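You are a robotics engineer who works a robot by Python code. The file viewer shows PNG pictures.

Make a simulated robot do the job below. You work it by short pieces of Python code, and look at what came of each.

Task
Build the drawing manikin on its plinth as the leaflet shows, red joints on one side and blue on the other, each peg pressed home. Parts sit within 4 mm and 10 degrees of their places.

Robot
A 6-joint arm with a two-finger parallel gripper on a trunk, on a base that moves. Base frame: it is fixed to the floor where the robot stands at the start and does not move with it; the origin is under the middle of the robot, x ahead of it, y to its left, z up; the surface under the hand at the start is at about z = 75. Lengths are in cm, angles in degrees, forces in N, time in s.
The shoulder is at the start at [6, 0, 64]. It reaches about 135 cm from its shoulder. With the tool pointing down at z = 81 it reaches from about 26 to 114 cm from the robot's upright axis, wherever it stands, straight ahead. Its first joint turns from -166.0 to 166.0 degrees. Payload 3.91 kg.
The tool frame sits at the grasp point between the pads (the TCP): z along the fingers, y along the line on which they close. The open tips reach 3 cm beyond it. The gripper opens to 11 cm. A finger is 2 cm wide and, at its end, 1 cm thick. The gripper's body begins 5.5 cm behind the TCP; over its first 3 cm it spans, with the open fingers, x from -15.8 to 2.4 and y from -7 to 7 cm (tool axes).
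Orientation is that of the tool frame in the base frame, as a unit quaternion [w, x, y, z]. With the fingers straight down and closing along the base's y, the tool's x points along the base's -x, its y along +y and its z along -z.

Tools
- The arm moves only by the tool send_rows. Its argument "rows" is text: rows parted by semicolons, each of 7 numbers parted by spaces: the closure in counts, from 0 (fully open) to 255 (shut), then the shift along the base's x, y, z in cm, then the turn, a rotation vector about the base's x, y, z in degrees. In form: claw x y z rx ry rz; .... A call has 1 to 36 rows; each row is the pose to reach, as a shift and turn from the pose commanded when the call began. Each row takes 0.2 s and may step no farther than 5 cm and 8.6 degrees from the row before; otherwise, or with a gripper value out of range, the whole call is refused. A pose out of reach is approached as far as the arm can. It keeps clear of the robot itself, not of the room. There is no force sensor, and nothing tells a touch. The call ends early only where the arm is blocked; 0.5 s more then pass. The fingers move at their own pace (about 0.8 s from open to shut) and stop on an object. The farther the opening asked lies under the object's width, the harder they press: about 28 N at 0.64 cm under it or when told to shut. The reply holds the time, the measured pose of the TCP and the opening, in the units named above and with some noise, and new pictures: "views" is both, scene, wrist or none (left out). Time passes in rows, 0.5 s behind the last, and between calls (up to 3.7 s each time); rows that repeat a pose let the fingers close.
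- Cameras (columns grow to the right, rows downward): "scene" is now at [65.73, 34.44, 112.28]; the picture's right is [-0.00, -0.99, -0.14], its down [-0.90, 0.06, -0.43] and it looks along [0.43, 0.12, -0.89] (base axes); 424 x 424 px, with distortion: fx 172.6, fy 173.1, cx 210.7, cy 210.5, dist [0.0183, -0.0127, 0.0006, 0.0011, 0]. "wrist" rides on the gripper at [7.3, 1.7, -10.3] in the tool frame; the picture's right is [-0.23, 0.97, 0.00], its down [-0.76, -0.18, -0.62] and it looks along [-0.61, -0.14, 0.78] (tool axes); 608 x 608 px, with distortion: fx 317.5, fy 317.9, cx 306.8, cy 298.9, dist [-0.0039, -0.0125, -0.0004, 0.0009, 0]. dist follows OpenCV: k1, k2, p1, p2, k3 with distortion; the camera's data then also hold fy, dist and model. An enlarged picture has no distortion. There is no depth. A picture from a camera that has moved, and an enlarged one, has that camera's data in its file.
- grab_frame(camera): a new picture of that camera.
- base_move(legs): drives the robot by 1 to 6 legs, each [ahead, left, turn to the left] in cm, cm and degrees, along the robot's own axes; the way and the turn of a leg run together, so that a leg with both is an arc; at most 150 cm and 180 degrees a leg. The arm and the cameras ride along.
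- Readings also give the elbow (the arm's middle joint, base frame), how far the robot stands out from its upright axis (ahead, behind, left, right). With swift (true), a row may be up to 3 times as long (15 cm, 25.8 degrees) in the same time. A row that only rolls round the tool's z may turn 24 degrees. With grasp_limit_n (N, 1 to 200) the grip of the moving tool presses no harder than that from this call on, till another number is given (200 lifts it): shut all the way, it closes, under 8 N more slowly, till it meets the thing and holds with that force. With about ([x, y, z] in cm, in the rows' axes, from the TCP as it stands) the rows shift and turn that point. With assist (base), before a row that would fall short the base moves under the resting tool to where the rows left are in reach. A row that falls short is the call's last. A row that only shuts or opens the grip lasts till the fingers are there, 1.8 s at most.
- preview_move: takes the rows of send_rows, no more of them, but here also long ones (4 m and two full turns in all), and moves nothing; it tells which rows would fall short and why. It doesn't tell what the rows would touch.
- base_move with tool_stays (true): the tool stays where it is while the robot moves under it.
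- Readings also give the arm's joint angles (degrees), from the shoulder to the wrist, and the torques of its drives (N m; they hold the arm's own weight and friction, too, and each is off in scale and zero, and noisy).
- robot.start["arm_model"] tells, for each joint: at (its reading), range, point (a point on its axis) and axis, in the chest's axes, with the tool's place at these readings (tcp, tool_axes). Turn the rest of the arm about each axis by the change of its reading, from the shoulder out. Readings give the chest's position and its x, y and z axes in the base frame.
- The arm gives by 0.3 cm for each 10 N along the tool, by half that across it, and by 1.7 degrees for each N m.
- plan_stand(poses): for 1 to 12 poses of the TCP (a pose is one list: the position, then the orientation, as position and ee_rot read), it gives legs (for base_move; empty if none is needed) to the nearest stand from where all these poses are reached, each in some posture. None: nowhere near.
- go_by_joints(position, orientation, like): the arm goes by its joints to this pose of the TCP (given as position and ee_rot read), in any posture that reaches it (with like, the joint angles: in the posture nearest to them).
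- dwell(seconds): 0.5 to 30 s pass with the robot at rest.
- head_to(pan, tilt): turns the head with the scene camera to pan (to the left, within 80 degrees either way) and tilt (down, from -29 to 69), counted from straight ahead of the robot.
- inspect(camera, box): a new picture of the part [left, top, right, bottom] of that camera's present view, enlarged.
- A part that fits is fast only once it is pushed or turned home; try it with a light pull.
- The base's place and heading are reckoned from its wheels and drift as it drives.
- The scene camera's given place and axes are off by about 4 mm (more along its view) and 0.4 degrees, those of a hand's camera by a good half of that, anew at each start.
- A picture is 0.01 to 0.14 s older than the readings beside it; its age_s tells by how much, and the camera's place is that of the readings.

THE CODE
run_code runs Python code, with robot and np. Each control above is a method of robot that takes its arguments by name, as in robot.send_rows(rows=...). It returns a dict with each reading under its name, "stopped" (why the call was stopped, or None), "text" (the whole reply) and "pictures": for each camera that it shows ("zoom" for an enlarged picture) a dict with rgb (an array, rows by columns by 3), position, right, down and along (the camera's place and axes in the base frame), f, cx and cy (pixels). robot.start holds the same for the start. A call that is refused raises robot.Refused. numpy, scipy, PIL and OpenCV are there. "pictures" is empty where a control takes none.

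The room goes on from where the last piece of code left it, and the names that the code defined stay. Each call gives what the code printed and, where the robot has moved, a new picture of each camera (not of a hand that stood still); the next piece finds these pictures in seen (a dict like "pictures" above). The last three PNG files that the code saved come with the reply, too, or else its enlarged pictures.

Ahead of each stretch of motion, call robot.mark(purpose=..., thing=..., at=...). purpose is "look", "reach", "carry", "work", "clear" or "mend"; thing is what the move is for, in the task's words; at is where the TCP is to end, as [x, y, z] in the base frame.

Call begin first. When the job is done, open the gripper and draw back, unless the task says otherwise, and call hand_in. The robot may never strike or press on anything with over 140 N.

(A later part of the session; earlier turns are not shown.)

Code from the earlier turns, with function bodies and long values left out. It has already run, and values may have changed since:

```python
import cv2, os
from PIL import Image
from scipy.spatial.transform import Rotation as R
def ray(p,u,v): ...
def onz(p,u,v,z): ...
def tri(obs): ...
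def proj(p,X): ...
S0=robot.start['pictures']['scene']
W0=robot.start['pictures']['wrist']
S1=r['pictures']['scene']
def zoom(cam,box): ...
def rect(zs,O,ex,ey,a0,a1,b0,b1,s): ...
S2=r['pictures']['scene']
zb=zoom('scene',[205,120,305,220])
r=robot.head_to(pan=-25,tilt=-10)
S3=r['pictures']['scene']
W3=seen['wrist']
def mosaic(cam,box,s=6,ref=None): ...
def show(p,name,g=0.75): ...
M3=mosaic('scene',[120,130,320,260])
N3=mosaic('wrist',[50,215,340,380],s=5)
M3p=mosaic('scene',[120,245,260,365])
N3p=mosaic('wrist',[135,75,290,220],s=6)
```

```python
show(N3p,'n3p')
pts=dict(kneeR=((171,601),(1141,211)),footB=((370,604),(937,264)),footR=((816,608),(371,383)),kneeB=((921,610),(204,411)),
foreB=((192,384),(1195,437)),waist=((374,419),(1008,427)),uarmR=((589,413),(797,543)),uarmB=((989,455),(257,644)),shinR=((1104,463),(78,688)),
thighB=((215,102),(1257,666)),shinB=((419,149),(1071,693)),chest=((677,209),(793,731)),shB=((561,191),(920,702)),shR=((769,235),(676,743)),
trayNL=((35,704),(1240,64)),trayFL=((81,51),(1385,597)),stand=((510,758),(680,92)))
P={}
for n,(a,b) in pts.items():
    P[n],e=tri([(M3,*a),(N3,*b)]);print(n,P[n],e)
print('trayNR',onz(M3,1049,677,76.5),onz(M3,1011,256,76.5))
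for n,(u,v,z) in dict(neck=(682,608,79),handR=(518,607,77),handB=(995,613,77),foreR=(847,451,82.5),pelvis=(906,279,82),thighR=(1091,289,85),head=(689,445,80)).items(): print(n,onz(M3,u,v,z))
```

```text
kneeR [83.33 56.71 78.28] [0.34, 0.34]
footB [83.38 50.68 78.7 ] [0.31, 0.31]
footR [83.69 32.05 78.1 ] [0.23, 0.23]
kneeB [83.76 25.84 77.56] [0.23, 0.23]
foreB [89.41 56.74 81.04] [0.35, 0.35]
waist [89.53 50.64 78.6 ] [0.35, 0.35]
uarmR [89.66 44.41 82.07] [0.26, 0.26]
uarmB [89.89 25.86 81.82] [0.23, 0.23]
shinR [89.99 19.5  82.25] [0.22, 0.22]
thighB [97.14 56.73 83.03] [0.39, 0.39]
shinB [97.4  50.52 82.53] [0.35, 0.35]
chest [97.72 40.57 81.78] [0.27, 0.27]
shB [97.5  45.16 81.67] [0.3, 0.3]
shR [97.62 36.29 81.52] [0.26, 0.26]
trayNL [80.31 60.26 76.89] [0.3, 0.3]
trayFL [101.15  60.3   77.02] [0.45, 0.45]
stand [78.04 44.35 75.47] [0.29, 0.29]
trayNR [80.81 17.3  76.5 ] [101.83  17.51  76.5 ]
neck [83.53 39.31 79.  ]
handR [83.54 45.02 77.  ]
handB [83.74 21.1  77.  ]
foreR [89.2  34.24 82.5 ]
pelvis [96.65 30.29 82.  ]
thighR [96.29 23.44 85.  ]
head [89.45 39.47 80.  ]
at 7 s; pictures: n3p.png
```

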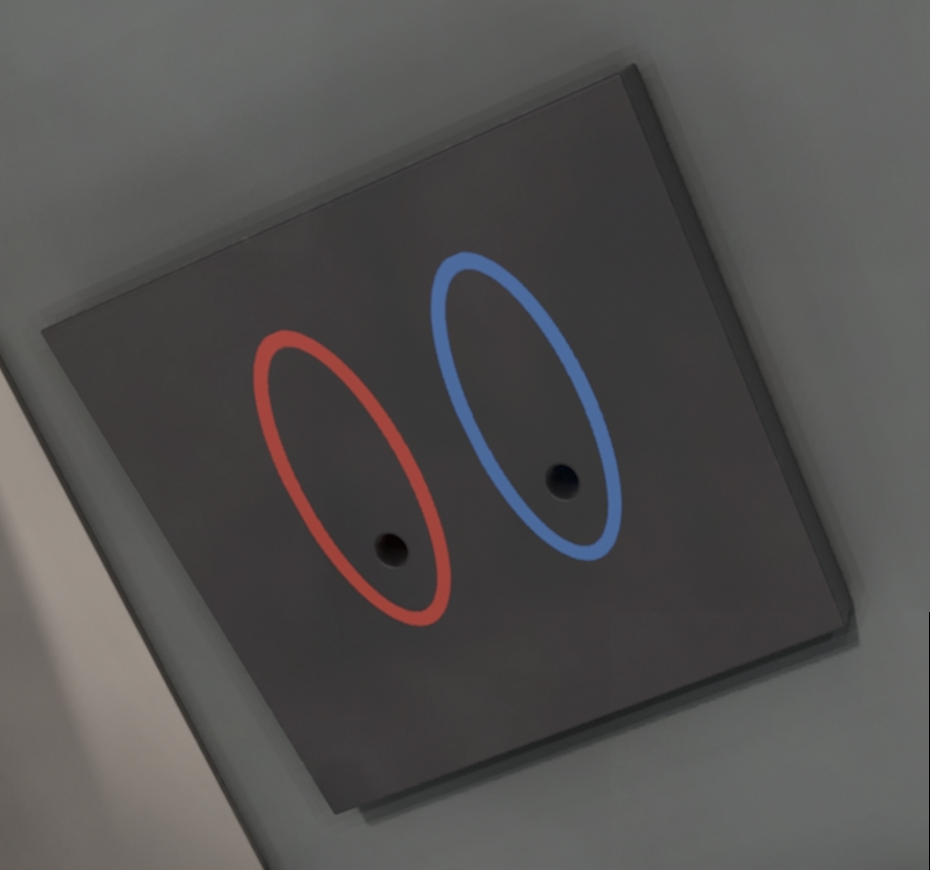

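```python
robot.mark(purpose='look',thing='room between arm and leaflet',at=[69,63.7,106.4])
r=robot.head_to(pan=-80,tilt=40)
print(r['text'])
S4=r['pictures']['scene'];R4=r;print({k:v for k,v in S4.items() if k!='rgb'})
M4=mosaic('scene',[0,0,424,424],s=3);show(M4,'m4')
```

```text
clock: 8.7
position: [69.04, 63.75, 106.37]
ee_rot: [-0.002, 0.002, 1.0, -0.001]
opening: 10.99
joint angles: [-36.7, -3.5, 0.0, 94.6, -0.1, 89.0, 36.7]
joint torques: [0.45, -21.8, 0.18, -21.71, -0.14, -0.16, -0.06]
elbow: [24.65, 31.03, 123.62]
robot x, y, heading: [17.72, 30.91, -0.1]
stands out: [61.4, 30.5, 40.4, 30.5]
chest position: [23.98, 30.76, 63.9]
chest axes: [[1.0, -0.0035, -0.0024], [0.0035, 1.0, -0.0011], [0.0024, 0.0011, 1.0]]
head pan, tilt: [-79.9, 39.9]
{'position': array([ 73.62,  55.38, 117.84]), 'right': array([ 0.  , -0.17,  0.98]), 'down': array([-0.76,  0.64,  0.11]), 'along': array([-0.65, -0.75, -0.13]), 'f': 172.6, 'cx': 210.7, 'cy': 210.5, 'fy': 173.1, 'dist': array([ 0.02, -0.01,  0.  ,  0.  ,  0.  ]), 'model': 'radial', 'age_s': 0.024}
at 9 s; pictures: scene, wrist, m4.png
```

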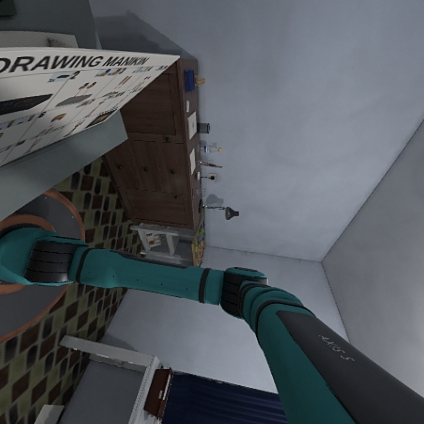

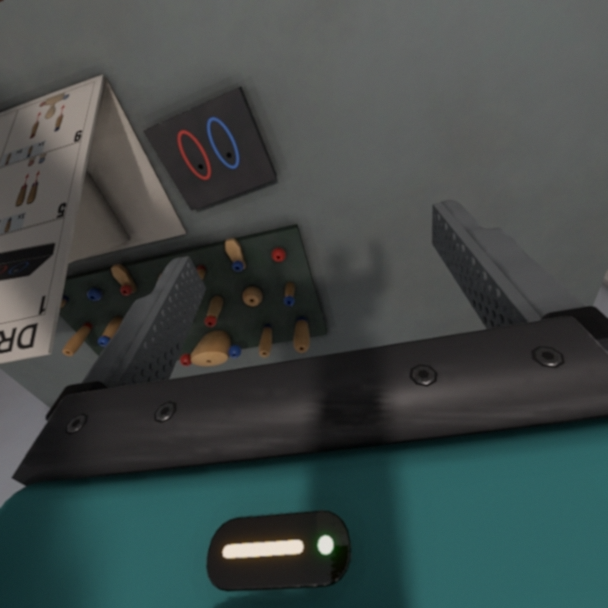

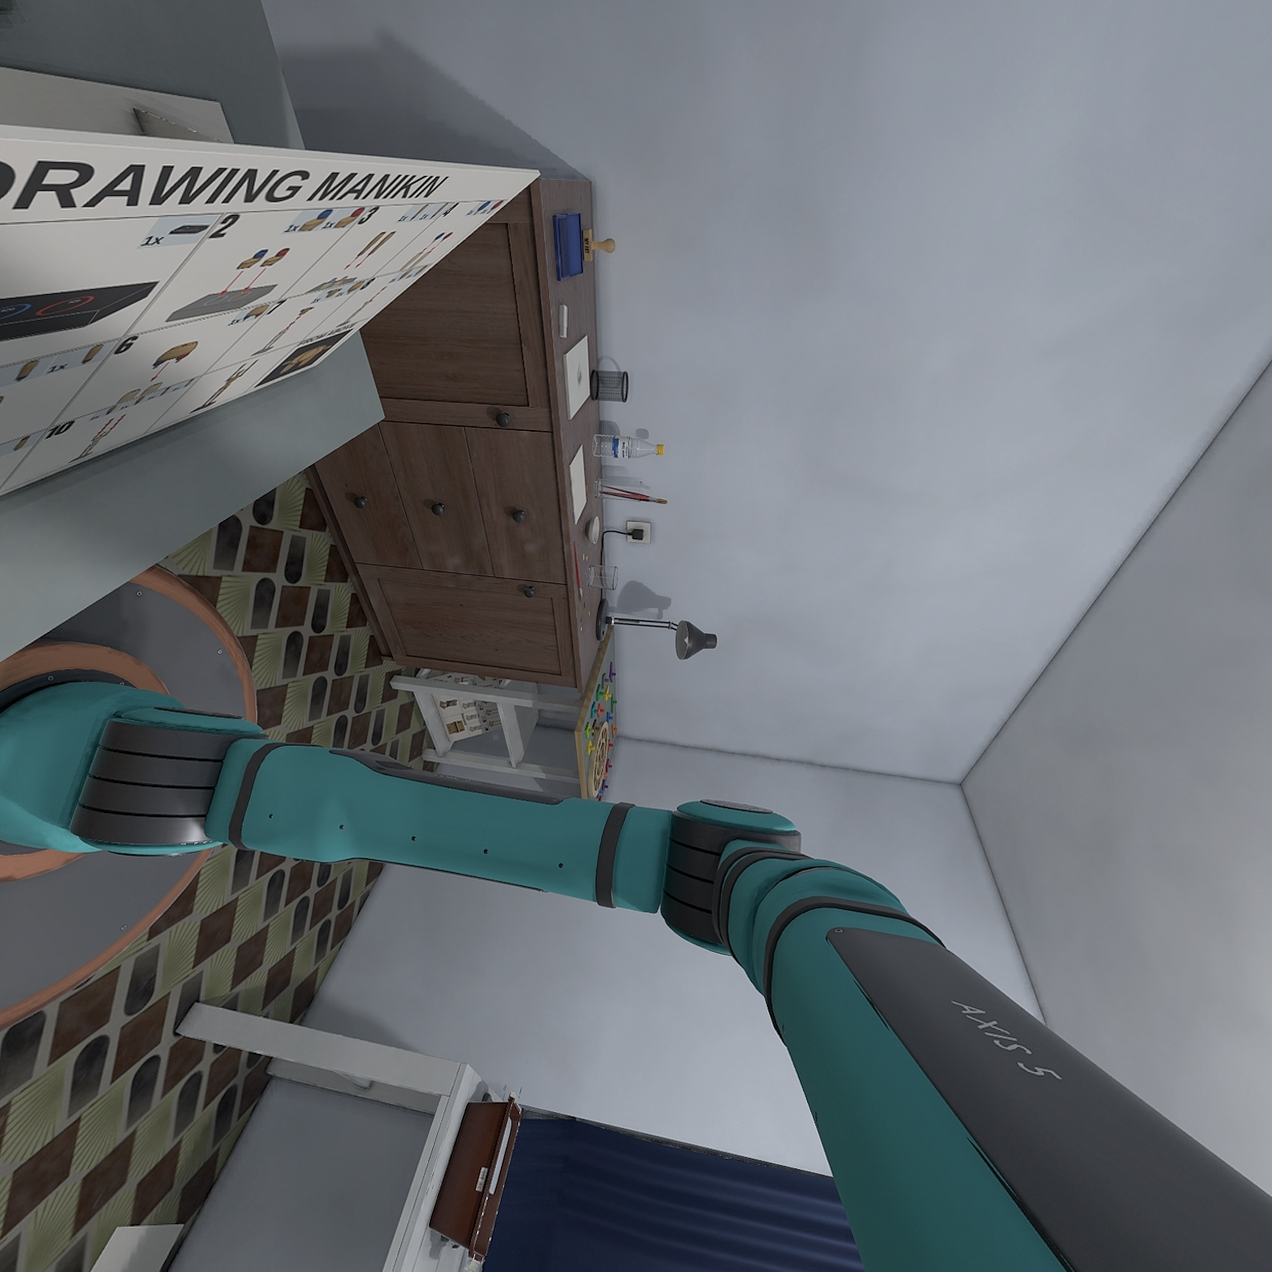

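```python
AM=robot.start['arm_model']
def fk(q,rd):
    """points on the joints + tcp in the base frame"""
    pts=np.array(AM['point'],float);ax=np.array(AM['axis'],float);tcp=np.array(AM['tcp'],float);T=np.array(AM['tool_axes'],float)
    for i in range(7):
        if i==2: continue
        Rm=R.from_rotvec(np.radians(q[i]-AM['at'][i])*ax[i]/np.linalg.norm(ax[i])).as_matrix();c=pts[i].copy()
        pts[i+1:]=(pts[i+1:]-c)@Rm.T+c;ax[i+1:]=ax[i+1:]@Rm.T;tcp=Rm@(tcp-c)+c;T=T@Rm.T
    C=np.array(rd['chest axes']);c0=np.array(rd['chest position'])
    return pts@C+c0,tcp@C+c0,(T@C).T
pts_,tcp_,T_=fk(R4['joint angles'],R4);print(pts_,tcp_)
a,b=pts_[4],pts_[5];d=(b-a)/np.linalg.norm(b-a)
for uv in [(860,1270),(835,1185),(800,1070),(772,1000),(735,950),(905,905),(943,943),(1100,1060),(1270,1190)]:
    o,rr=ray(M4,*uv);n=np.cross(rr,d);n/=np.linalg.norm(n)
    t=np.linalg.lstsq(np.c_[d,-rr],o-b,rcond=None)[0]
    print(uv,'radius',round(float(abs((o-b)@n)),2),'at',round(t[0],1))
print('dresser',onz(M4,310,470,0),onz(M4,385,655,0))
print('leaf TR',onz(M4,539,172,103.5),'top',onz(M4,0,128,103.5), 'TL',tri([(W3,51,354),(zb,106,169)]))
from scipy.optimize import least_squares
R0=np.array([[-1,0,0],[0,1,0],[0,0,-1.]])
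def ori(yaw=0,tilt=0,roll=0):
    """yaw about z; tilt>0: wrist leans toward the head side; roll about tool x"""
    return R.from_euler('z',yaw,degrees=True).as_matrix()@R.from_euler('y',tilt,degrees=True).as_matrix()@R.from_euler('x',roll,degrees=True).as_matrix()@R0
def ik(p,Rm,rd,q0=None):
    q0=np.array(q0 if q0 is not None else rd['joint angles'],float)
    def f(q):
        _,t,T=fk(q,rd);return np.r_[t-p,R.from_matrix(T@Rm.T).as_rotvec()*30,q[2]]
    s=least_squares(f,q0);return s.x,s.cost
def segd(a,b,c,d):
    s=np.linspace(0,1,60)[:,None];A=a+(b-a)*s;B=c+(d-c)*s
    return np.linalg.norm(A[:,None]-B[None],axis=2).min()
LT=(np.array([73.2,44,103.6]),np.array([73.2,4.5,103.6]))
for tgt in ([83.6,32,80.3],[83.6,19.6,82],[89.9,19.6,83]):
  for tl in (0,10,20,30):
    q,c=ik(np.array(tgt),ori(0,tl),R4);pp,_,_=fk(q,R4)
    print(tgt,tl,q,round(segd(pp[4],pp[5],*LT),1))
```

```text
[[ 23.82  30.69  48.97]
 [ 23.83  30.69  63.97]
 [ 22.96  30.05  81.71]
 [ 24.63  31.29 123.42]
 [ 38.78  41.75 127.7 ]
 [ 68.69  63.88 126.99]
 [ 68.68  63.86 119.99]] [ 68.67  63.83 106.49]
(860, 1270) radius 4.26 at -17.6
(835, 1185) radius 4.2 at -20.3
(800, 1070) radius 4.11 at -26.2
(772, 1000) radius 4.35 at -32.4
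(735, 950) radius 5.71 at -38.9
(905, 905) radius 4.6 at -31.4
(943, 943) radius 4.2 at -27.0
(1100, 1060) radius 4.2 at -18.1
(1270, 1190) radius 4.15 at -13.9
dresser [ 12.05 -71.93  -0.  ] [-60.71 -71.16   0.  ]
leaf TR [ 74.77  10.39 103.5 ] top [ 74.58  43.88 103.5 ] TL (array([ 74.27,  43.76, 101.48]), [0.04, 0.04])
[83.6, 32, 80.3] 0 [ -1.45   4.65  -0.   113.65  -0.    61.69   1.25] 2.5
[83.6, 32, 80.3] 10 [ -1.38   8.    -0.   109.91   0.21  72.08   1.1 ] 3.8
[83.6, 32, 80.3] 20 [ -1.32  11.45   0.   106.52   0.38  82.02   1.  ] 4.6
[83.6, 32, 80.3] 30 [ -1.27  14.91  -0.   103.54   0.53  91.54   0.94] 5.0
[83.6, 19.6, 82] 0 [ 10.31   4.93   0.   111.4   -0.    63.67 -10.52] 3.7
[83.6, 19.6, 82] 10 [  9.73   8.24  -0.   107.7   -1.79  73.91  -9.29] 4.9
[83.6, 19.6, 82] 20 [  9.23  11.64  -0.   104.35  -3.23  83.76  -8.52] 5.6
[83.6, 19.6, 82] 30 [  8.8   15.05  -0.   101.43  -4.5   93.2   -8.07] 5.9
[89.9, 19.6, 83] 0 [  9.33  10.26   0.   103.67  -0.    66.06  -9.53] 6.8
[89.9, 19.6, 83] 10 [ 8.85 13.57  0.   99.64 -1.61 76.67 -8.55] 7.7
[89.9, 19.6, 83] 20 [ 8.43 16.97  0.   95.95 -2.95 86.87 -7.96] 8.1
[89.9, 19.6, 83] 30 [ 8.07 20.37  0.   92.68 -4.16 96.66 -7.66] 8.0
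at 9 s; pictures: none, as the robot has not moved
```

```python
zl=mosaic('wrist',[0,260,102,372],s=6);show(zl,'zl')
zm=mosaic('scene',[0,20,200,90],s=6);show(zm,'zm')
Image.fromarray(cv2.resize(S3['rgb'][230:400,190:424],None,fx=4,fy=4,interpolation=cv2.INTER_CUBIC)).save('s3c.png')
```

```text
at 9 s; pictures: zl.png, zm.png, s3c.png
```

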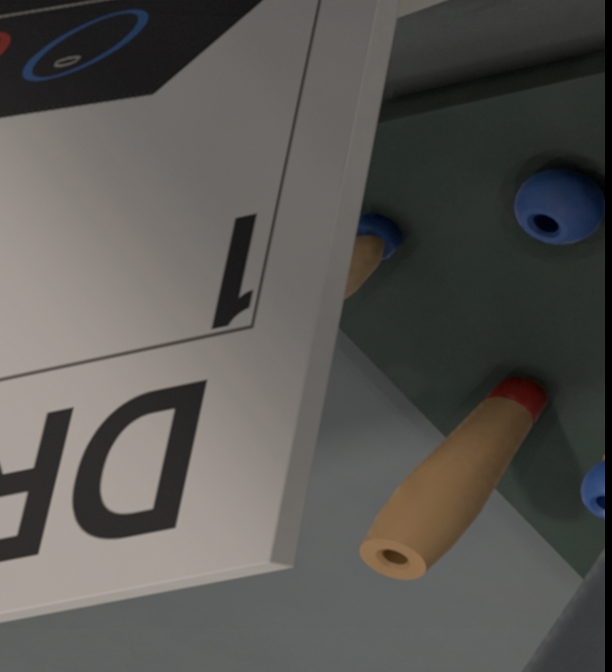

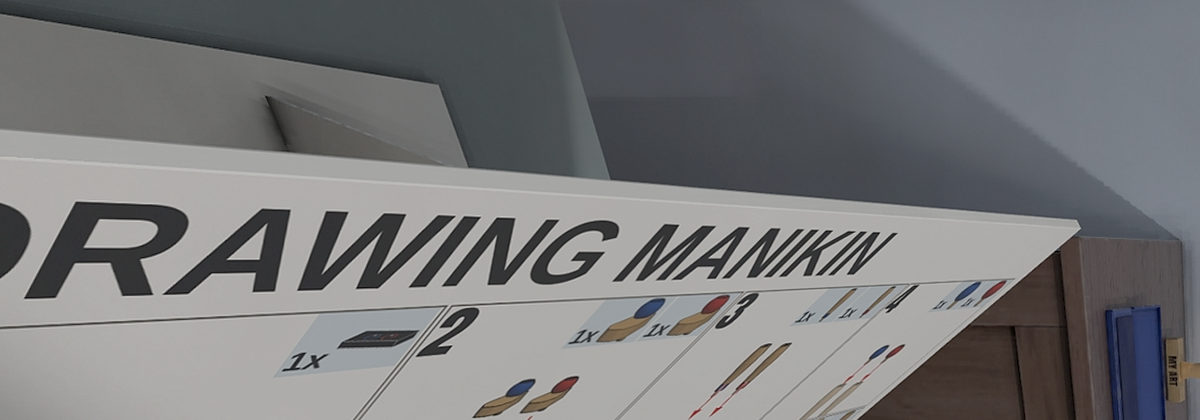

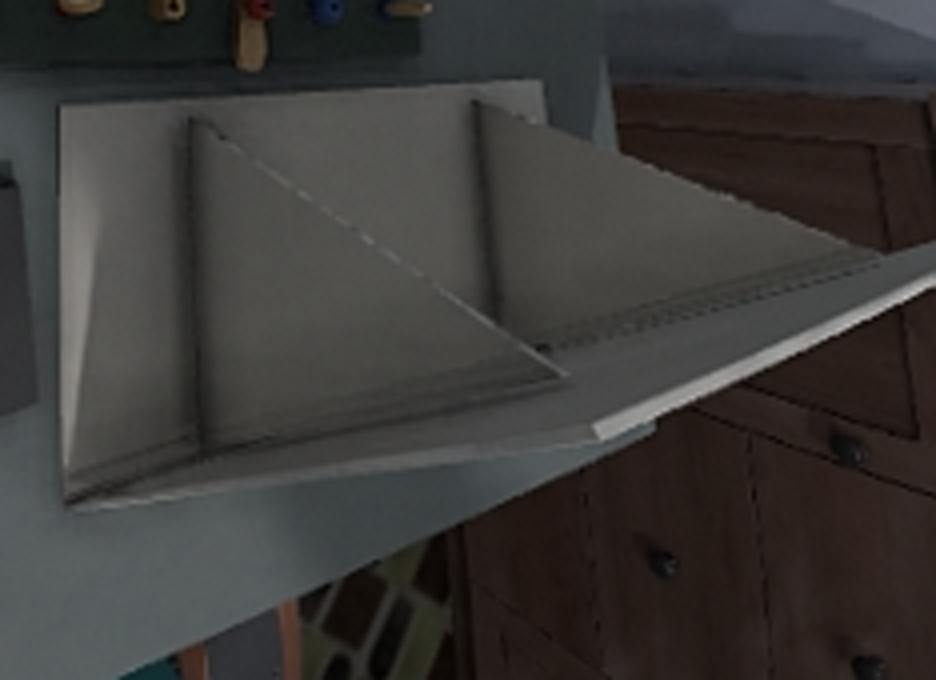

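```python
c=lambda u,v:(190+(u+.5)/4-.5,230+(v+.5)/4-.5)
print('TLfront',tri([(zl,271,561),(S3,*c(602,440))]))
print('TLback',tri([(zl,294,567),(S3,*c(593,426))]))
print('R foot',tri([(zl,72,409),(zm,128,297)]), tri([(zl,40,552),(zm,63,203)]))
print('rib top',tri([(S3,*c(567,375)),(zm,440,165)]),'rib foot',tri([(S3,*c(475,100)),(zm,266,96)]),onz(S3,*c(192,118),75.4))
print('TR',[onz(zm,1078,221,z) for z in (101,102,103)])
pl=dict(hB=((210.5,396.5),(562,481)),hR=((338.5,359.5),(392,549.5)),cNL=((67,660),(620,76)),cNR=((478,506),(42,330)),cFL=((50,275),(843,626)),cFR=((448,186),(337,813)))
for n,(a,b) in pl.items():
    P[n],e=tri([(M3p,*a),(N3p,*b)]);print(n,P[n],e)
```

```text
TLfront (array([ 73.76,  44.21, 101.89]), [0.03, 0.03])
TLback (array([ 73.98,  44.27, 101.79]), [0.02, 0.02])
R foot (array([73.23, 39.43, 98.72]), [0.11, 0.11]) (array([ 73.85,  41.05, 100.98]), [0.54, 0.54])
rib top (array([ 73.96,  39.06, 100.92]), [2.55, 2.55]) rib foot (array([77.75, 15.03, 78.5 ]), [0.03, 0.03]) [77.16 36.09 75.4 ]
TR [array([ 75.06,   2.51, 101.  ]), array([ 74.98,   5.65, 102.  ]), array([ 74.89,   8.79, 103.  ])]
hB [69.27 54.83 77.64] [0.28, 0.28]
hR [69.69 51.04 77.54] [0.25, 0.25]
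cNL [63.39 58.29 77.86] [0.25, 0.25]
cNR [64.6  46.36 77.44] [0.21, 0.21]
cFL [73.15 59.33 77.71] [0.31, 0.31]
cFR [74.48 47.44 77.33] [0.25, 0.25]
at 9 s; pictures: none, as the robot has not moved
```

```python
def Rq(q): return R.from_quat([q[1],q[2],q[3],q[0]]).as_matrix()
hs=[(S0,robot.start,8,-25.8),(S1,robot.start,-25,-7.9),(S2,robot.start,35,-20),(S3,R4,-25,-10),(S4,R4,-79.9,39.9)]
A=[];B=[]
for p,rd,pa,ti in hs:
    T=Rq(rd['ee_rot']);c_=T.T@(np.array(p['position'])-rd['position']);ax=T.T@np.c_[p['right'],p['down'],p['along']]
    print(pa,ti,c_,ax[:,2])
    A.append(np.c_[np.eye(3),ax]);B.append(c_)
sol=np.linalg.lstsq(np.vstack(A),np.hstack(B),rcond=None)[0];print(sol,np.vstack(A)@sol-np.hstack(B))
def headpose(pan,tilt):
    p,t=np.radians([pan,tilt])
    al=np.array([np.sin(t),np.cos(t)*np.sin(p),np.cos(t)*np.cos(p)]);ri=np.array([0,-np.cos(p),np.sin(p)]);dn=np.cross(al,ri)
    ax=np.c_[ri,dn,al];return sol[:3]+ax@sol[3:],ax
for t in (0,20,30,45,55,62,69): print(t,headpose(0,t)[0],headpose(30,t)[0])
T=Rq(R4['ee_rot']);Wt=dict(W3);Wt['position']=T.T@(np.array(W3['position'])-R4['position'])
for k in ('right','down','along'): Wt[k]=T.T@W3[k]
print(Wt['position'])
def onplane(p,u,v,i,val):
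    o,r=ray(p,u,v);return o+r*(val-o[i])/r[i]
for uv in [(13,481),(62,399),(570,318),(608,420)]: print('rail',onplane(Wt,*uv,0,2.4))
for uv in [(188.5,256.5),(205.6,288.5),(160,382)]: print('Lfinger',onplane(Wt,*uv,1,-5.5))
for uv in [(432,205),(432,243),(527,321)]: print('Rfinger',onplane(Wt,*uv,1,5.5))
```

```text
8 -25.8 [-14.58   0.92  -5.96] [-0.44  0.13  0.89]
-25 -7.9 [-12.1   -3.73  -5.09] [-0.14 -0.42  0.9 ]
35 -20 [-13.84   4.36  -6.63] [-0.34  0.54  0.77]
-25 -10 [-12.56  -3.52  -5.25] [-0.17 -0.42  0.89]
-79.9 39.9 [ -4.57  -8.37 -11.47] [ 0.64 -0.76  0.14]
[ -8.43   0.02 -12.9    0.05  -2.5    9.02] [-0.04  0.03  0.03 -0.05  0.07 -0.05 -0.03 -0.02  0.01  0.1  -0.08 -0.01  0.01 -0.01  0.03]
0 [-10.93  -0.03  -3.88] [-10.93   4.49  -5.06]
20 [-7.69 -0.03 -3.57] [-7.69  4.64 -4.79]
30 [-6.08 -0.03 -3.84] [-6.08  4.51 -5.03]
45 [-3.81 -0.03 -4.75] [-3.81  4.05 -5.82]
55 [-2.47 -0.03 -5.68] [-2.47  3.59 -6.62]
62 [-1.63 -0.03 -6.46] [-1.63  3.2  -7.3 ]
69 [-0.9  -0.03 -7.33] [-0.9   2.76 -8.05]
[  7.27   1.89 -10.26]
rail [ 2.4  -4.92 -7.86]
rail [ 2.4  -5.05 -6.04]
rail [ 2.4   5.7  -5.98]
rail [ 2.4   5.05 -7.93]
Lfinger [ 0.81 -5.5   3.01]
Lfinger [-1.17 -5.5   3.  ]
Lfinger [-0.82 -5.5  -3.14]
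Rfinger [1.48 5.5  1.56]
Rfinger [-0.18  5.5   1.5 ]
Rfinger [ 1.61  5.5  -5.18]
at 9 s; pictures: none, as the robot has not moved
```

```python
for i in range(4):
    g=robot.grab_frame(camera='wrist');p=g['pictures']['wrist']
    print([k for k in g.keys()] if i==0 else '',g.get('position'),g.get('ee_rot'),p['position'].round(3).tolist(),p['along'].round(4).tolist())
print(W3['position'],W3['along'].tolist())
for i in range(3):
    z=zoom('wrist',[100,100,202,202]);print(z['position'].tolist(),z['along'].tolist(),z['f'],z['cx'],z['cy'])
print(g['text'])
print(robot.preview_move(rows='150 15 -13 -10 0 20 0')['text'])
```

```text
['stopped', 'text', 'taken', 'pictures'] None None [61.82, 65.69, 116.66] [0.604, -0.1459, -0.7835]
 None None [61.82, 65.69, 116.66] [0.604, -0.1459, -0.7835]
 None None [61.82, 65.69, 116.66] [0.604, -0.1459, -0.7835]
 None None [61.82, 65.69, 116.66] [0.604, -0.1459, -0.7835]
[ 61.82  65.69 116.66] [0.604, -0.1459, -0.7835]
[61.82, 65.69, 116.66] [0.604, -0.1459, -0.7835] 1845.1 1218.5 1169.9
[61.82, 65.69, 116.66] [0.604, -0.1459, -0.7835] 1845.1 1218.5 1169.9
[61.82, 65.69, 116.66] [0.604, -0.1459, -0.7835] 1845.1 1218.5 1169.9
taken
every row is in reach
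at 9 s; pictures: scene, wrist, 097_zoom.png, 098_zoom.png, 099_zoom.png
```

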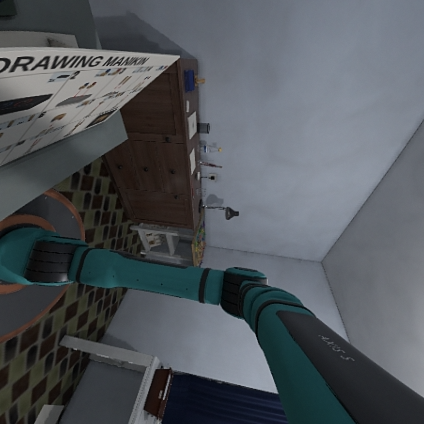

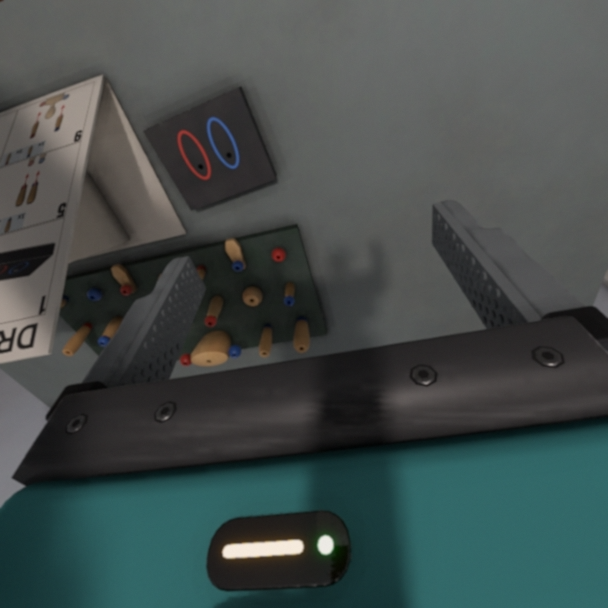

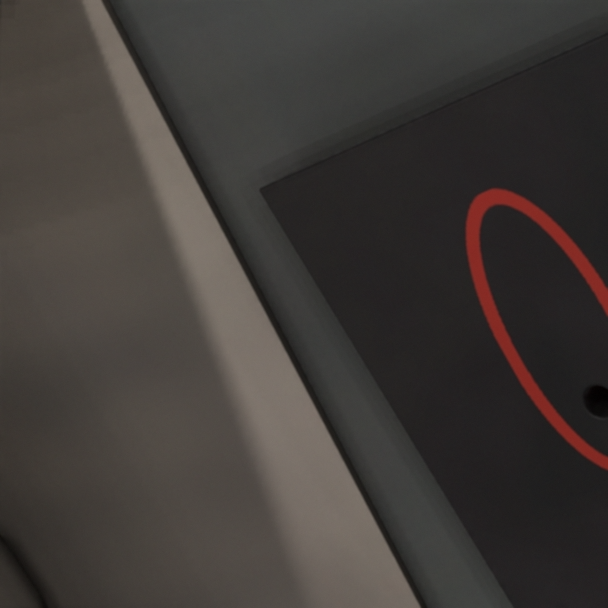

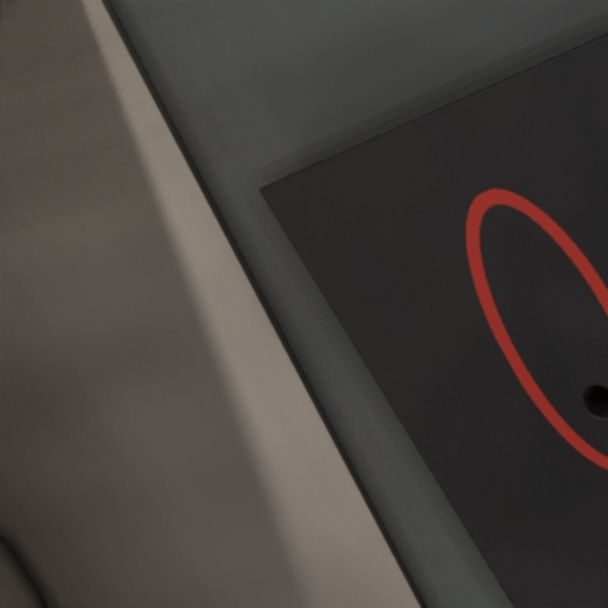

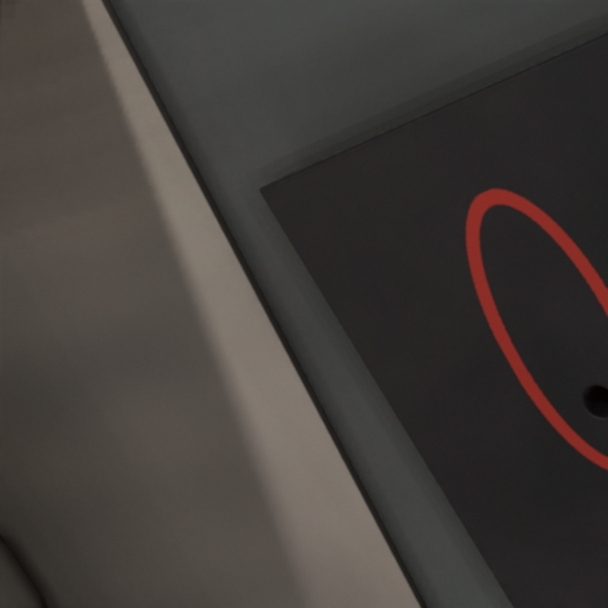

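```python
from scipy.spatial.transform import Slerp
def camR(p):
    M=np.c_[p['right'],p['down'],p['along']];U,_,Vt=np.linalg.svd(M);return U@Vt
Rct=R.from_matrix([Rq(robot.start['ee_rot']).T@camR(W0),Rq(R4['ee_rot']).T@camR(W3)]).mean().as_matrix()
pct=np.array([7.3,1.7,-10.3])
def toolpose(p):
    Rt=camR(p)@Rct.T;return np.array(p['position'])-Rt@pct,Rt
def now():
    return toolpose(robot.inspect(camera='wrist',box=[250,250,352,352])['pictures']['zoom'])
def ypr(Rt): return R.from_matrix(Rt@R0.T).as_euler('ZYX',degrees=True)
CMD=dict(zip(('p','R'),toolpose(W3)));CMD['w']=11.0
print(CMD['p'],ypr(CMD['R']))
LOG=[]
def cnt(w): return int(np.clip(round(255*(1-w/11.0)),0,255))
def send(poses,**kw):
    rows=[]
    for p,Rm,w in poses:
        rv=np.degrees(R.from_matrix(Rm@CMD['R'].T).as_rotvec());d=p-CMD['p']
        rows.append('%d %.3f %.3f %.3f %.3f %.3f %.3f'%(cnt(w),*d,*rv))
    r=robot.send_rows(rows='; '.join(rows),views='wrist',**kw)
    p,Rt=toolpose(r['pictures']['wrist'])
    if r['stopped']:
        print('STOPPED',r['stopped'],r['text']);CMD.update(p=p,R=Rt,w=poses[-1][2])
    else: CMD.update(p=np.array(poses[-1][0],float),R=poses[-1][1],w=poses[-1][2])
    r['p'],r['R']=p,Rt;LOG.append({k:v for k,v in r.items() if k!='pictures'}|dict(cmd=dict(CMD)))
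    print('t',r['clock'],'rows',len(rows),'p',p,'ypr',ypr(Rt),'err',p-CMD['p'],'read-cam',np.array(r['position'])-p,'open',r['opening'],'tq',r['joint torques'][1],r['joint torques'][3],r['joint torques'][5])
    return r
def plan(wps,v=4.0,va=7.5,blend=3.0,nmin=2):
    """wps: list of (p,R,w), None keeps the one before; rounded corners, eased ends"""
    K=[(CMD['p'],CMD['R'],CMD['w'])]
    for p,Rm,w in wps: K.append((K[-1][0] if p is None else np.array(p,float),K[-1][1] if Rm is None else Rm,K[-1][2] if w is None else w))
    Ps=np.array([k[0] for k in K]);Ws=np.array([k[2] for k in K]);RV=np.array([R.from_matrix(k[1]@K[0][1].T).as_rotvec() for k in K])
    L=np.maximum(np.maximum(np.linalg.norm(np.diff(Ps,axis=0),axis=1),np.degrees(np.linalg.norm(np.diff(RV,axis=0),axis=1))*v/va),1e-3)
    S=np.r_[0,np.cumsum(L)];Y=np.c_[Ps,RV,Ws]
    def at(s):
        f=lambda x:np.array([np.interp(x,S,Y[:,j]) for j in range(7)])
        for i in range(1,len(S)-1):
            b=min(blend,L[i-1]/2,L[i]/2)
            if abs(s-S[i])<b:
                t=(s-S[i]+b)/(2*b);return (1-t)**2*f(S[i]-b)+2*t*(1-t)*Y[i]+t*t*f(S[i]+b)
        return f(s)
    n=max(nmin,int(np.ceil(S[-1]/v))+(2 if S[-1]>v else 1))
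    vel=np.minimum(1,np.minimum((np.arange(n)+1)/2.0,(n-np.arange(n))/2.0-0.15));s=np.cumsum(vel)/vel.sum()*S[-1]
    return [(y[:3],R.from_rotvec(y[3:6]).as_matrix()@K[0][1],y[6]) for y in map(at,s)]
def go(wps,**kw):
    sk={k:kw.pop(k) for k in list(kw) if k in('grasp_limit_n',)}
    return send(plan(wps,**kw),**sk)
HEAD=[-80,40]
def head(pan,tilt):
    if HEAD!=[pan,tilt]:
        r=robot.head_to(pan=pan,tilt=tilt);HEAD[:]=[pan,tilt];print('head',r['head pan, tilt'],r['stopped']);return r
robot.mark(purpose='reach',thing='blue foot',at=[84.4,50.7,91])
head(0,10)
r=go([([84.4,50.7,91],ori(0,20),4.0)])
M5=mosaic('scene',[60,20,424,330],s=4);show(M5,'m5')
N5=mosaic('wrist',[0,0,540,380],s=3);show(N5,'n5')
```

```text
[ 69.07  63.94 106.33] [-0.24  0.23 -0.11]
head [0.0, 10.0] None
t 13.5 rows 9 p [84.45 50.7  91.03] ypr [ 0.26 19.94 -0.03] err [0.05 0.   0.03] read-cam [ 0.02 -0.18  0.09] open 3.99 tq -36.77 -21.07 0.3
at 14 s; pictures: scene, wrist, m5.png, n5.png
```

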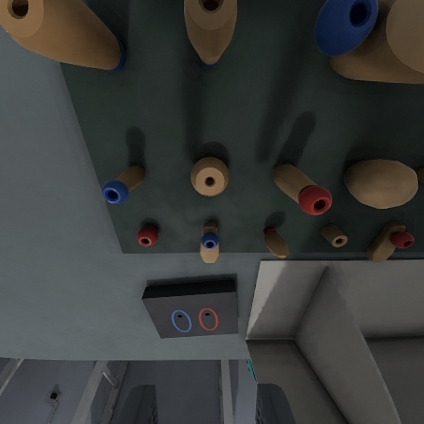

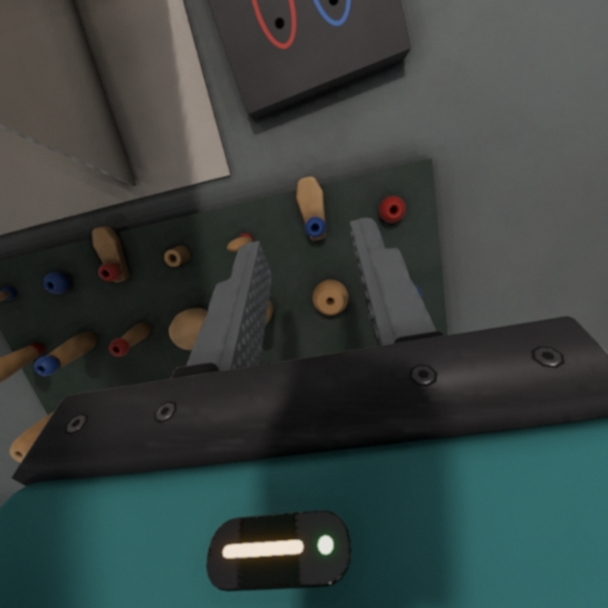

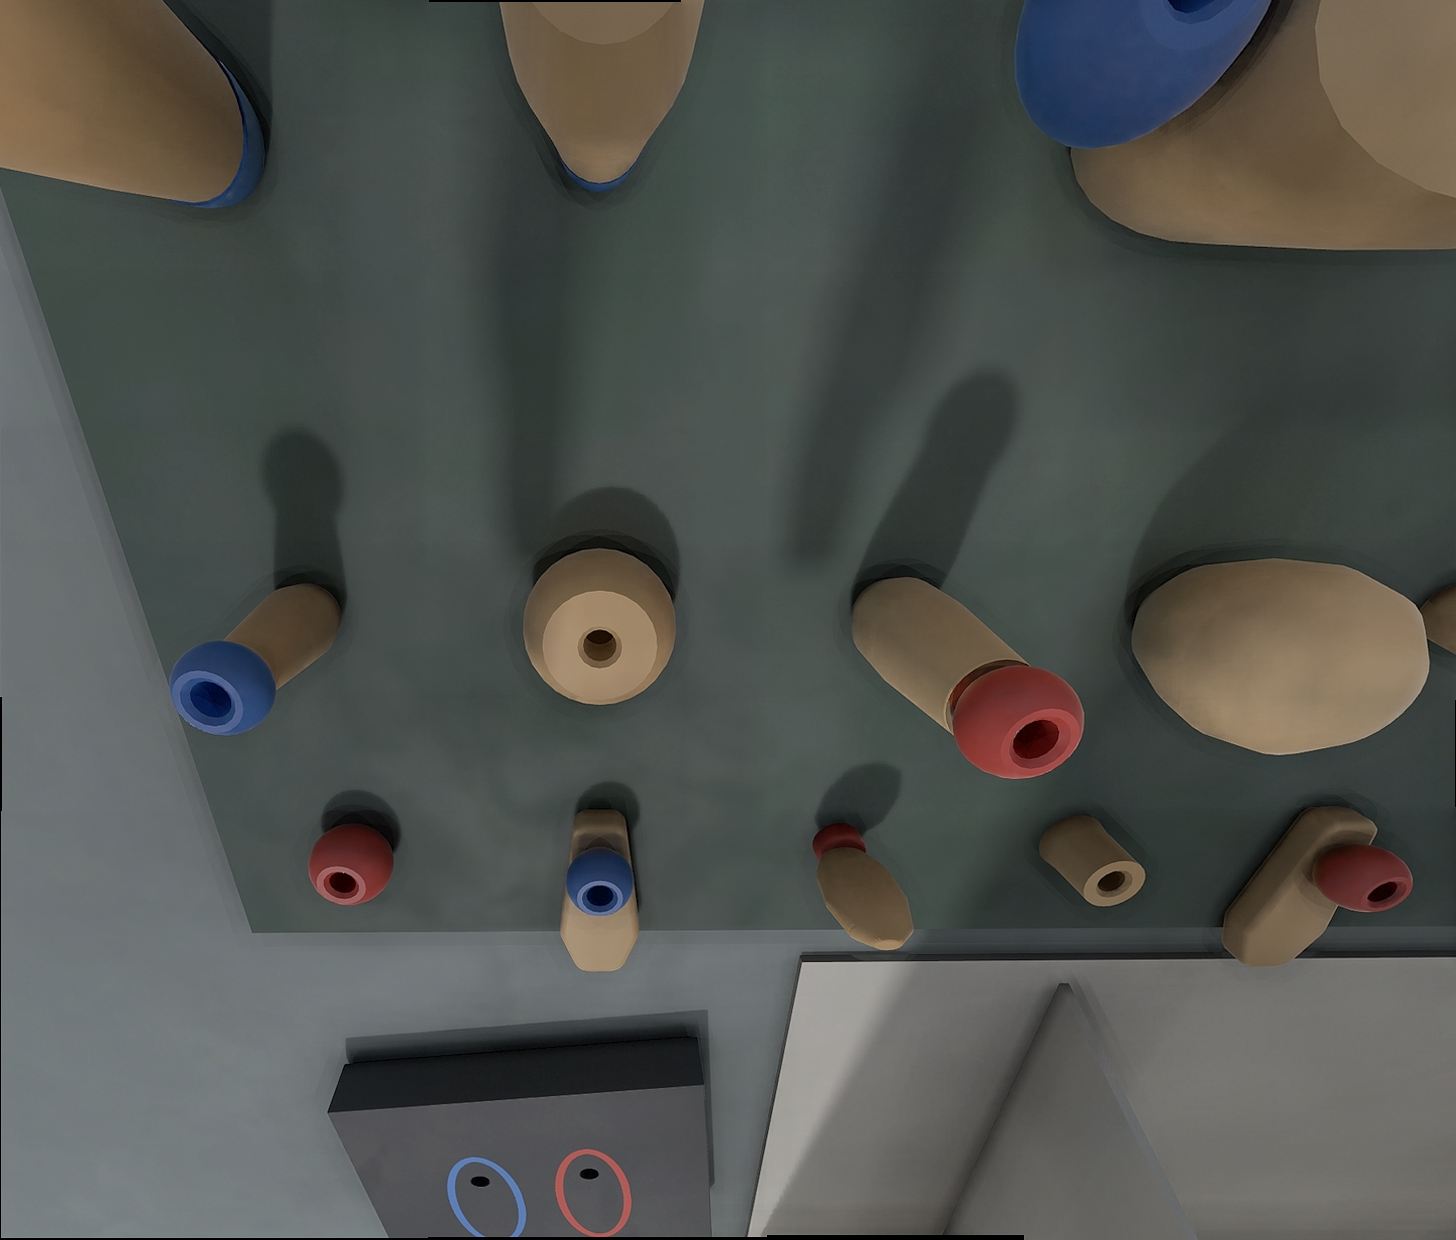

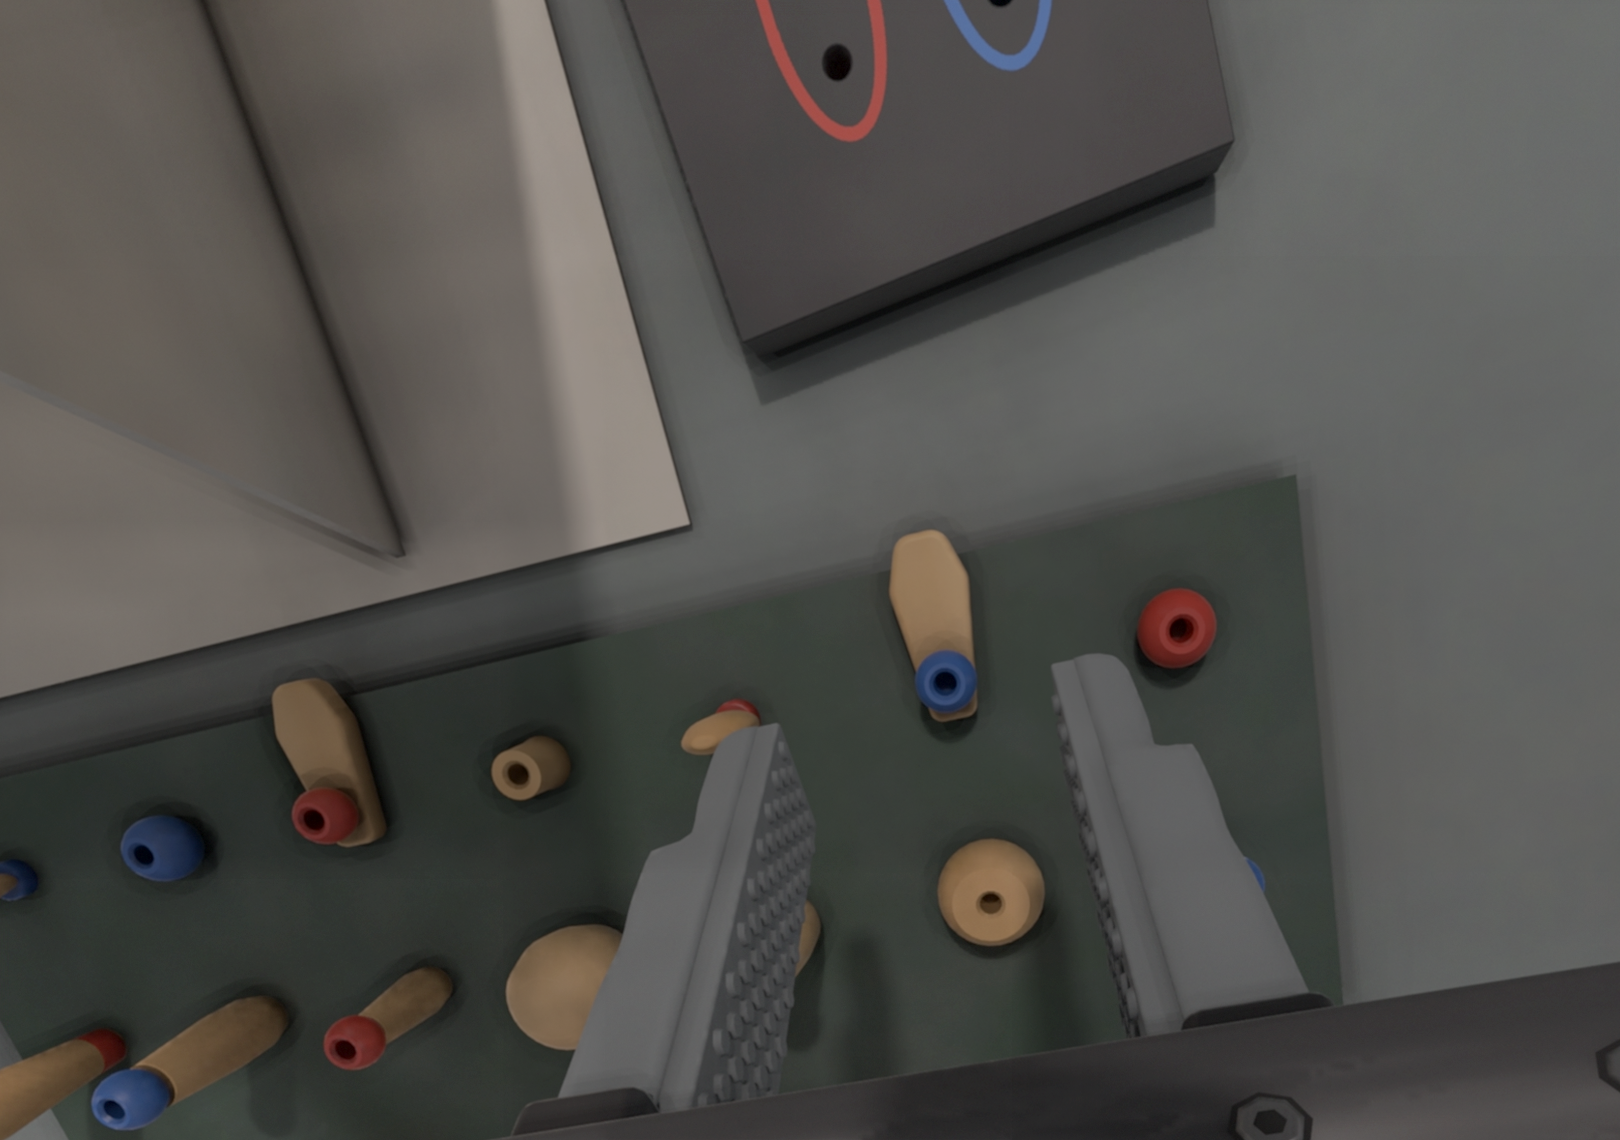

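```python
from scipy.ndimage import map_coordinates, gaussian_filter
CAL=dict(scene=np.zeros(6),wrist=np.zeros(6))
for m in (M3,M3p,M5,M4): m['cam']='scene'
for m in (N3,N3p,N5): m['cam']='wrist'
def cor(p,cal=None):
    """picture with the mounting error taken out"""
    c=(cal or CAL)[p['cam']];Rc=camR(p);Rn=Rc@R.from_rotvec(np.radians(c[3:])).as_matrix()
    q=dict(p);q.update(position=np.array(p['position'])+Rc@c[:3],right=Rn[:,0],down=Rn[:,1],along=Rn[:,2]);return q
def samp(q,X):
    uv=proj(q,X.reshape(-1,3));im=q['rgb'].astype(float)
    return np.stack([map_coordinates(im[...,k],[uv[:,1],uv[:,0]],order=1) for k in range(3)],-1).reshape(X.shape[:-1]+(3,))
def rim(p,X0,r=0.375,srch=0.25,rs=(0.93,1,1.07)):
    """outer rim of a hole in the level plane through X0 -> pixel of its centre"""
    q=cor(p);X0=np.array(X0,float);s=100;h=int((r*1.2+srch+0.12)*s);a=np.arange(-h,h+1)/s
    A,B=np.meshgrid(a,a);im=samp(q,X0+np.stack([-B,-A,0*A],-1))
    g=gaussian_filter(np.log(im.max(-1)+12),1.3);gy,gx=np.gradient(g)
    th=np.linspace(0,2*np.pi,72,endpoint=False);cs,sn=np.cos(th),np.sin(th)
    def sc(cx,cy,rr):
        x=h+cx[...,None]+rr*cs;y=h+cy[...,None]+rr*sn
        G=map_coordinates(gx,[y,x],order=1)*cs+map_coordinates(gy,[y,x],order=1)*sn
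        return np.sqrt(np.abs(G)+1e-4).mean(-1)
    o=np.arange(-srch*s,srch*s+1,1.0);CX,CY=np.meshgrid(o,o);best=None
    for k in rs:
        S_=sc(CX,CY,r*s*k);i=np.unravel_index(S_.argmax(),S_.shape)
        if best is None or S_[i]>best[0]: best=(S_[i],CX[i],CY[i],r*s*k)
    from scipy.optimize import minimize
    m=minimize(lambda v:-float(sc(np.array([v[0]]),np.array([v[1]]),v[2])[0]),best[1:],method='Nelder-Mead',options=dict(xatol=.05,initial_simplex=np.array(best[1:])+np.r_[[np.zeros(3)],np.eye(3)]))
    cx,cy,rr=m.x;X=X0+np.array([-cy,-cx,0])/s
    vis=np.clip((im/255)**0.6*255,0,255).astype(np.uint8).copy()
    for t in th[::4]: cv2.circle(vis,(int(round(h+cx+rr*np.cos(t))),int(round(h+cy+rr*np.sin(t)))),1,(0,255,0),-1)
    return proj(q,X)[0],rr/s,cv2.resize(vis,(120,120),interpolation=cv2.INTER_AREA),X
def sheet(L,name,n=8):
    L=list(L)+[np.zeros_like(L[0])]*((-len(L))%min(n,len(L)));n=min(n,len(L))
    Image.fromarray(np.vstack([np.hstack(L[i:i+n]) for i in range(0,len(L),n)])).save(name+'.png')
OBS=[]
for n,(a,b) in pts.items(): OBS+=[[n,M3,np.array(a,float)],[n,N3,np.array(b,float)]]
for n,(a,b) in pl.items(): OBS+=[[n,M3p,np.array(a,float)],[n,N3p,np.array(b,float)]]
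for n,a in dict(neck=(682,608),foreR=(847,451)).items(): OBS.append([n,M3,np.array(a,float)])
for n,a in dict(foreB=(209,699),waist=(599,647),uarmR=(1036,739),kneeR=(342,882),footB=(600,896),neck=(1111,880),footR=(1382,890),hB=(480,1181.5),hR=(589,1174),trayNL=(252,932),cFL=(328,1112),cFR=(704,1085),stand=(802,962)).items(): OBS.append([n,M5,np.array(a,float)])
for n,a in dict(kneeR=(1181,628),footB=(945,682),waist=(990,902),neck=(517,773),footR=(314,819),kneeB=(143,854),foreR=(345,1049),uarmB=(114,1109),hR=(837,62),trayNL=(1296,476),cFL=(1233,140),cFR=(746,341),stand=(689,523)).items(): OBS.append([n,N5,np.array(a,float)])
def BA(verbose=True):
    names=sorted({o[0] for o in OBS if sum(k[0]==o[0] for k in OBS)>1});ob=[o for o in OBS if o[0] in names]
    for n in names:
        if n not in P: P[n]=tri([(cor(o[1]),*o[2]) for o in ob if o[0]==n])[0]
    pics={id(o[1]):o[1] for o in ob};idx={n:i for i,n in enumerate(names)}
    def f(x,raw=False):
        cal=dict(scene=x[:6],wrist=x[6:12]);X=x[12:].reshape(-1,3);Q={k:cor(p,cal) for k,p in pics.items()};res=[]
        for n,p,uv in ob:
            q=Q[id(p)];d=np.linalg.norm(X[idx[n]]-q['position']);res.append((proj(q,X[idx[n]])[0]-uv)/q['f']*d/(1 if raw else (0.008+0.0006*d)))
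        if raw: return np.array(res)
        return np.r_[np.ravel(res),x[:3]/.4,x[3:6]/.4,x[6:9]/.25,x[9:12]/.25]
    s=least_squares(f,np.r_[CAL['scene'],CAL['wrist'],np.ravel([P[n] for n in names])],loss='soft_l1')
    CAL.update(scene=s.x[:6],wrist=s.x[6:12])
    for n in names: P[n]=s.x[12:].reshape(-1,3)[idx[n]]
    res=f(s.x,True);sd=np.sqrt(np.diag(np.linalg.inv(s.jac.T@s.jac)))
    print('rms cm',np.sqrt((res**2).mean()).round(3),'cal',s.x[:12],'sd',sd[:12])
    if verbose:
        for n in names: print(n,P[n],[round(float(np.linalg.norm(e)),2) for o,e in zip(ob,res) if o[0]==n])
BA()
```

```text
rms cm 0.018 cal [-0.22 -0.09  0.73 -0.05  0.45 -0.12 -0.05 -0.02  0.23  0.03  0.58 -0.08] sd [0.16 0.15 0.05 0.14 0.08 0.1  0.18 0.09 0.09 0.11 0.04 0.1 ]
cFL [73.41 59.25 76.98] [0.01, 0.03, 0.01, 0.01]
cFR [74.78 47.42 76.98] [0.02, 0.02, 0.05, 0.05]
cNL [63.57 58.14 77.02] [0.0, 0.0]
cNR [64.88 46.24 76.91] [0.02, 0.02]
chest [97.27 41.28 82.3 ] [0.0, 0.01]
footB [83.61 50.69 78.4 ] [0.03, 0.02, 0.02, 0.01]
footR [83.81 32.65 78.34] [0.05, 0.02, 0.0, 0.01]
foreB [89.58 56.78 80.76] [0.0, 0.01, 0.0]
foreR [89.53 33.36 81.46] [0.06, 0.02]
hB [69.53 54.72 77.  ] [0.01, 0.02, 0.01]
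hR [69.97 50.94 76.99] [0.01, 0.0, 0.01, 0.01]
kneeB [83.87 26.61 77.83] [0.08, 0.01, 0.03]
kneeR [83.56 56.71 77.89] [0.02, 0.02, 0.01, 0.03]
neck [83.73 38.64 77.92] [0.03, 0.01, 0.01]
shB [97.15 45.65 82.06] [0.0, 0.0]
shR [97.14 37.17 82.1 ] [0.0, 0.0]
shinB [97.18 50.8  82.7 ] [0.01, 0.02]
shinR [89.88 20.71 82.68] [0.01, 0.01]
stand [78.3  44.43 75.27] [0.01, 0.01, 0.0, 0.01]
thighB [97.16 56.82 82.86] [0.01, 0.02]
trayFL [101.4   60.34  76.51] [0.01, 0.02]
trayNL [80.58 60.18 76.4 ] [0.03, 0.1, 0.01, 0.02]
uarmB [89.85 26.76 82.15] [0.04, 0.02, 0.03]
uarmR [89.69 44.71 82.14] [0.02, 0.01, 0.0]
waist [89.63 50.75 78.48] [0.04, 0.02, 0.0, 0.02]
at 14 s; pictures: none, as the robot has not moved
```

```python
OBS=[o for o in OBS if o[0]!='foreR']
_mos=mosaic
def mosaic(cam,box,s=6):
    m=_mos(cam,box,s);m['cam']=cam;return m
def intool(p,tp=None):
    t,Rt=tp or now();q=cor(p);q['position']=Rt.T@(q['position']-t)
    for k in ('right','down','along'): q[k]=Rt.T@q[k]
    return q
head(0,55)
TP6=now();print(TP6[0],ypr(TP6[1]))
M6=mosaic('scene',[110,20,310,220],s=5);show(M6,'m6',0.6)
N6=mosaic('wrist',[220,160,400,300],s=6);show(N6,'n6',0.6)
```

```text
head [0.0, 30.0] None
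[84.45 50.7  91.03] [ 0.27 19.94 -0.03]
at 15 s; pictures: scene, wrist, m6.png, n6.png
```

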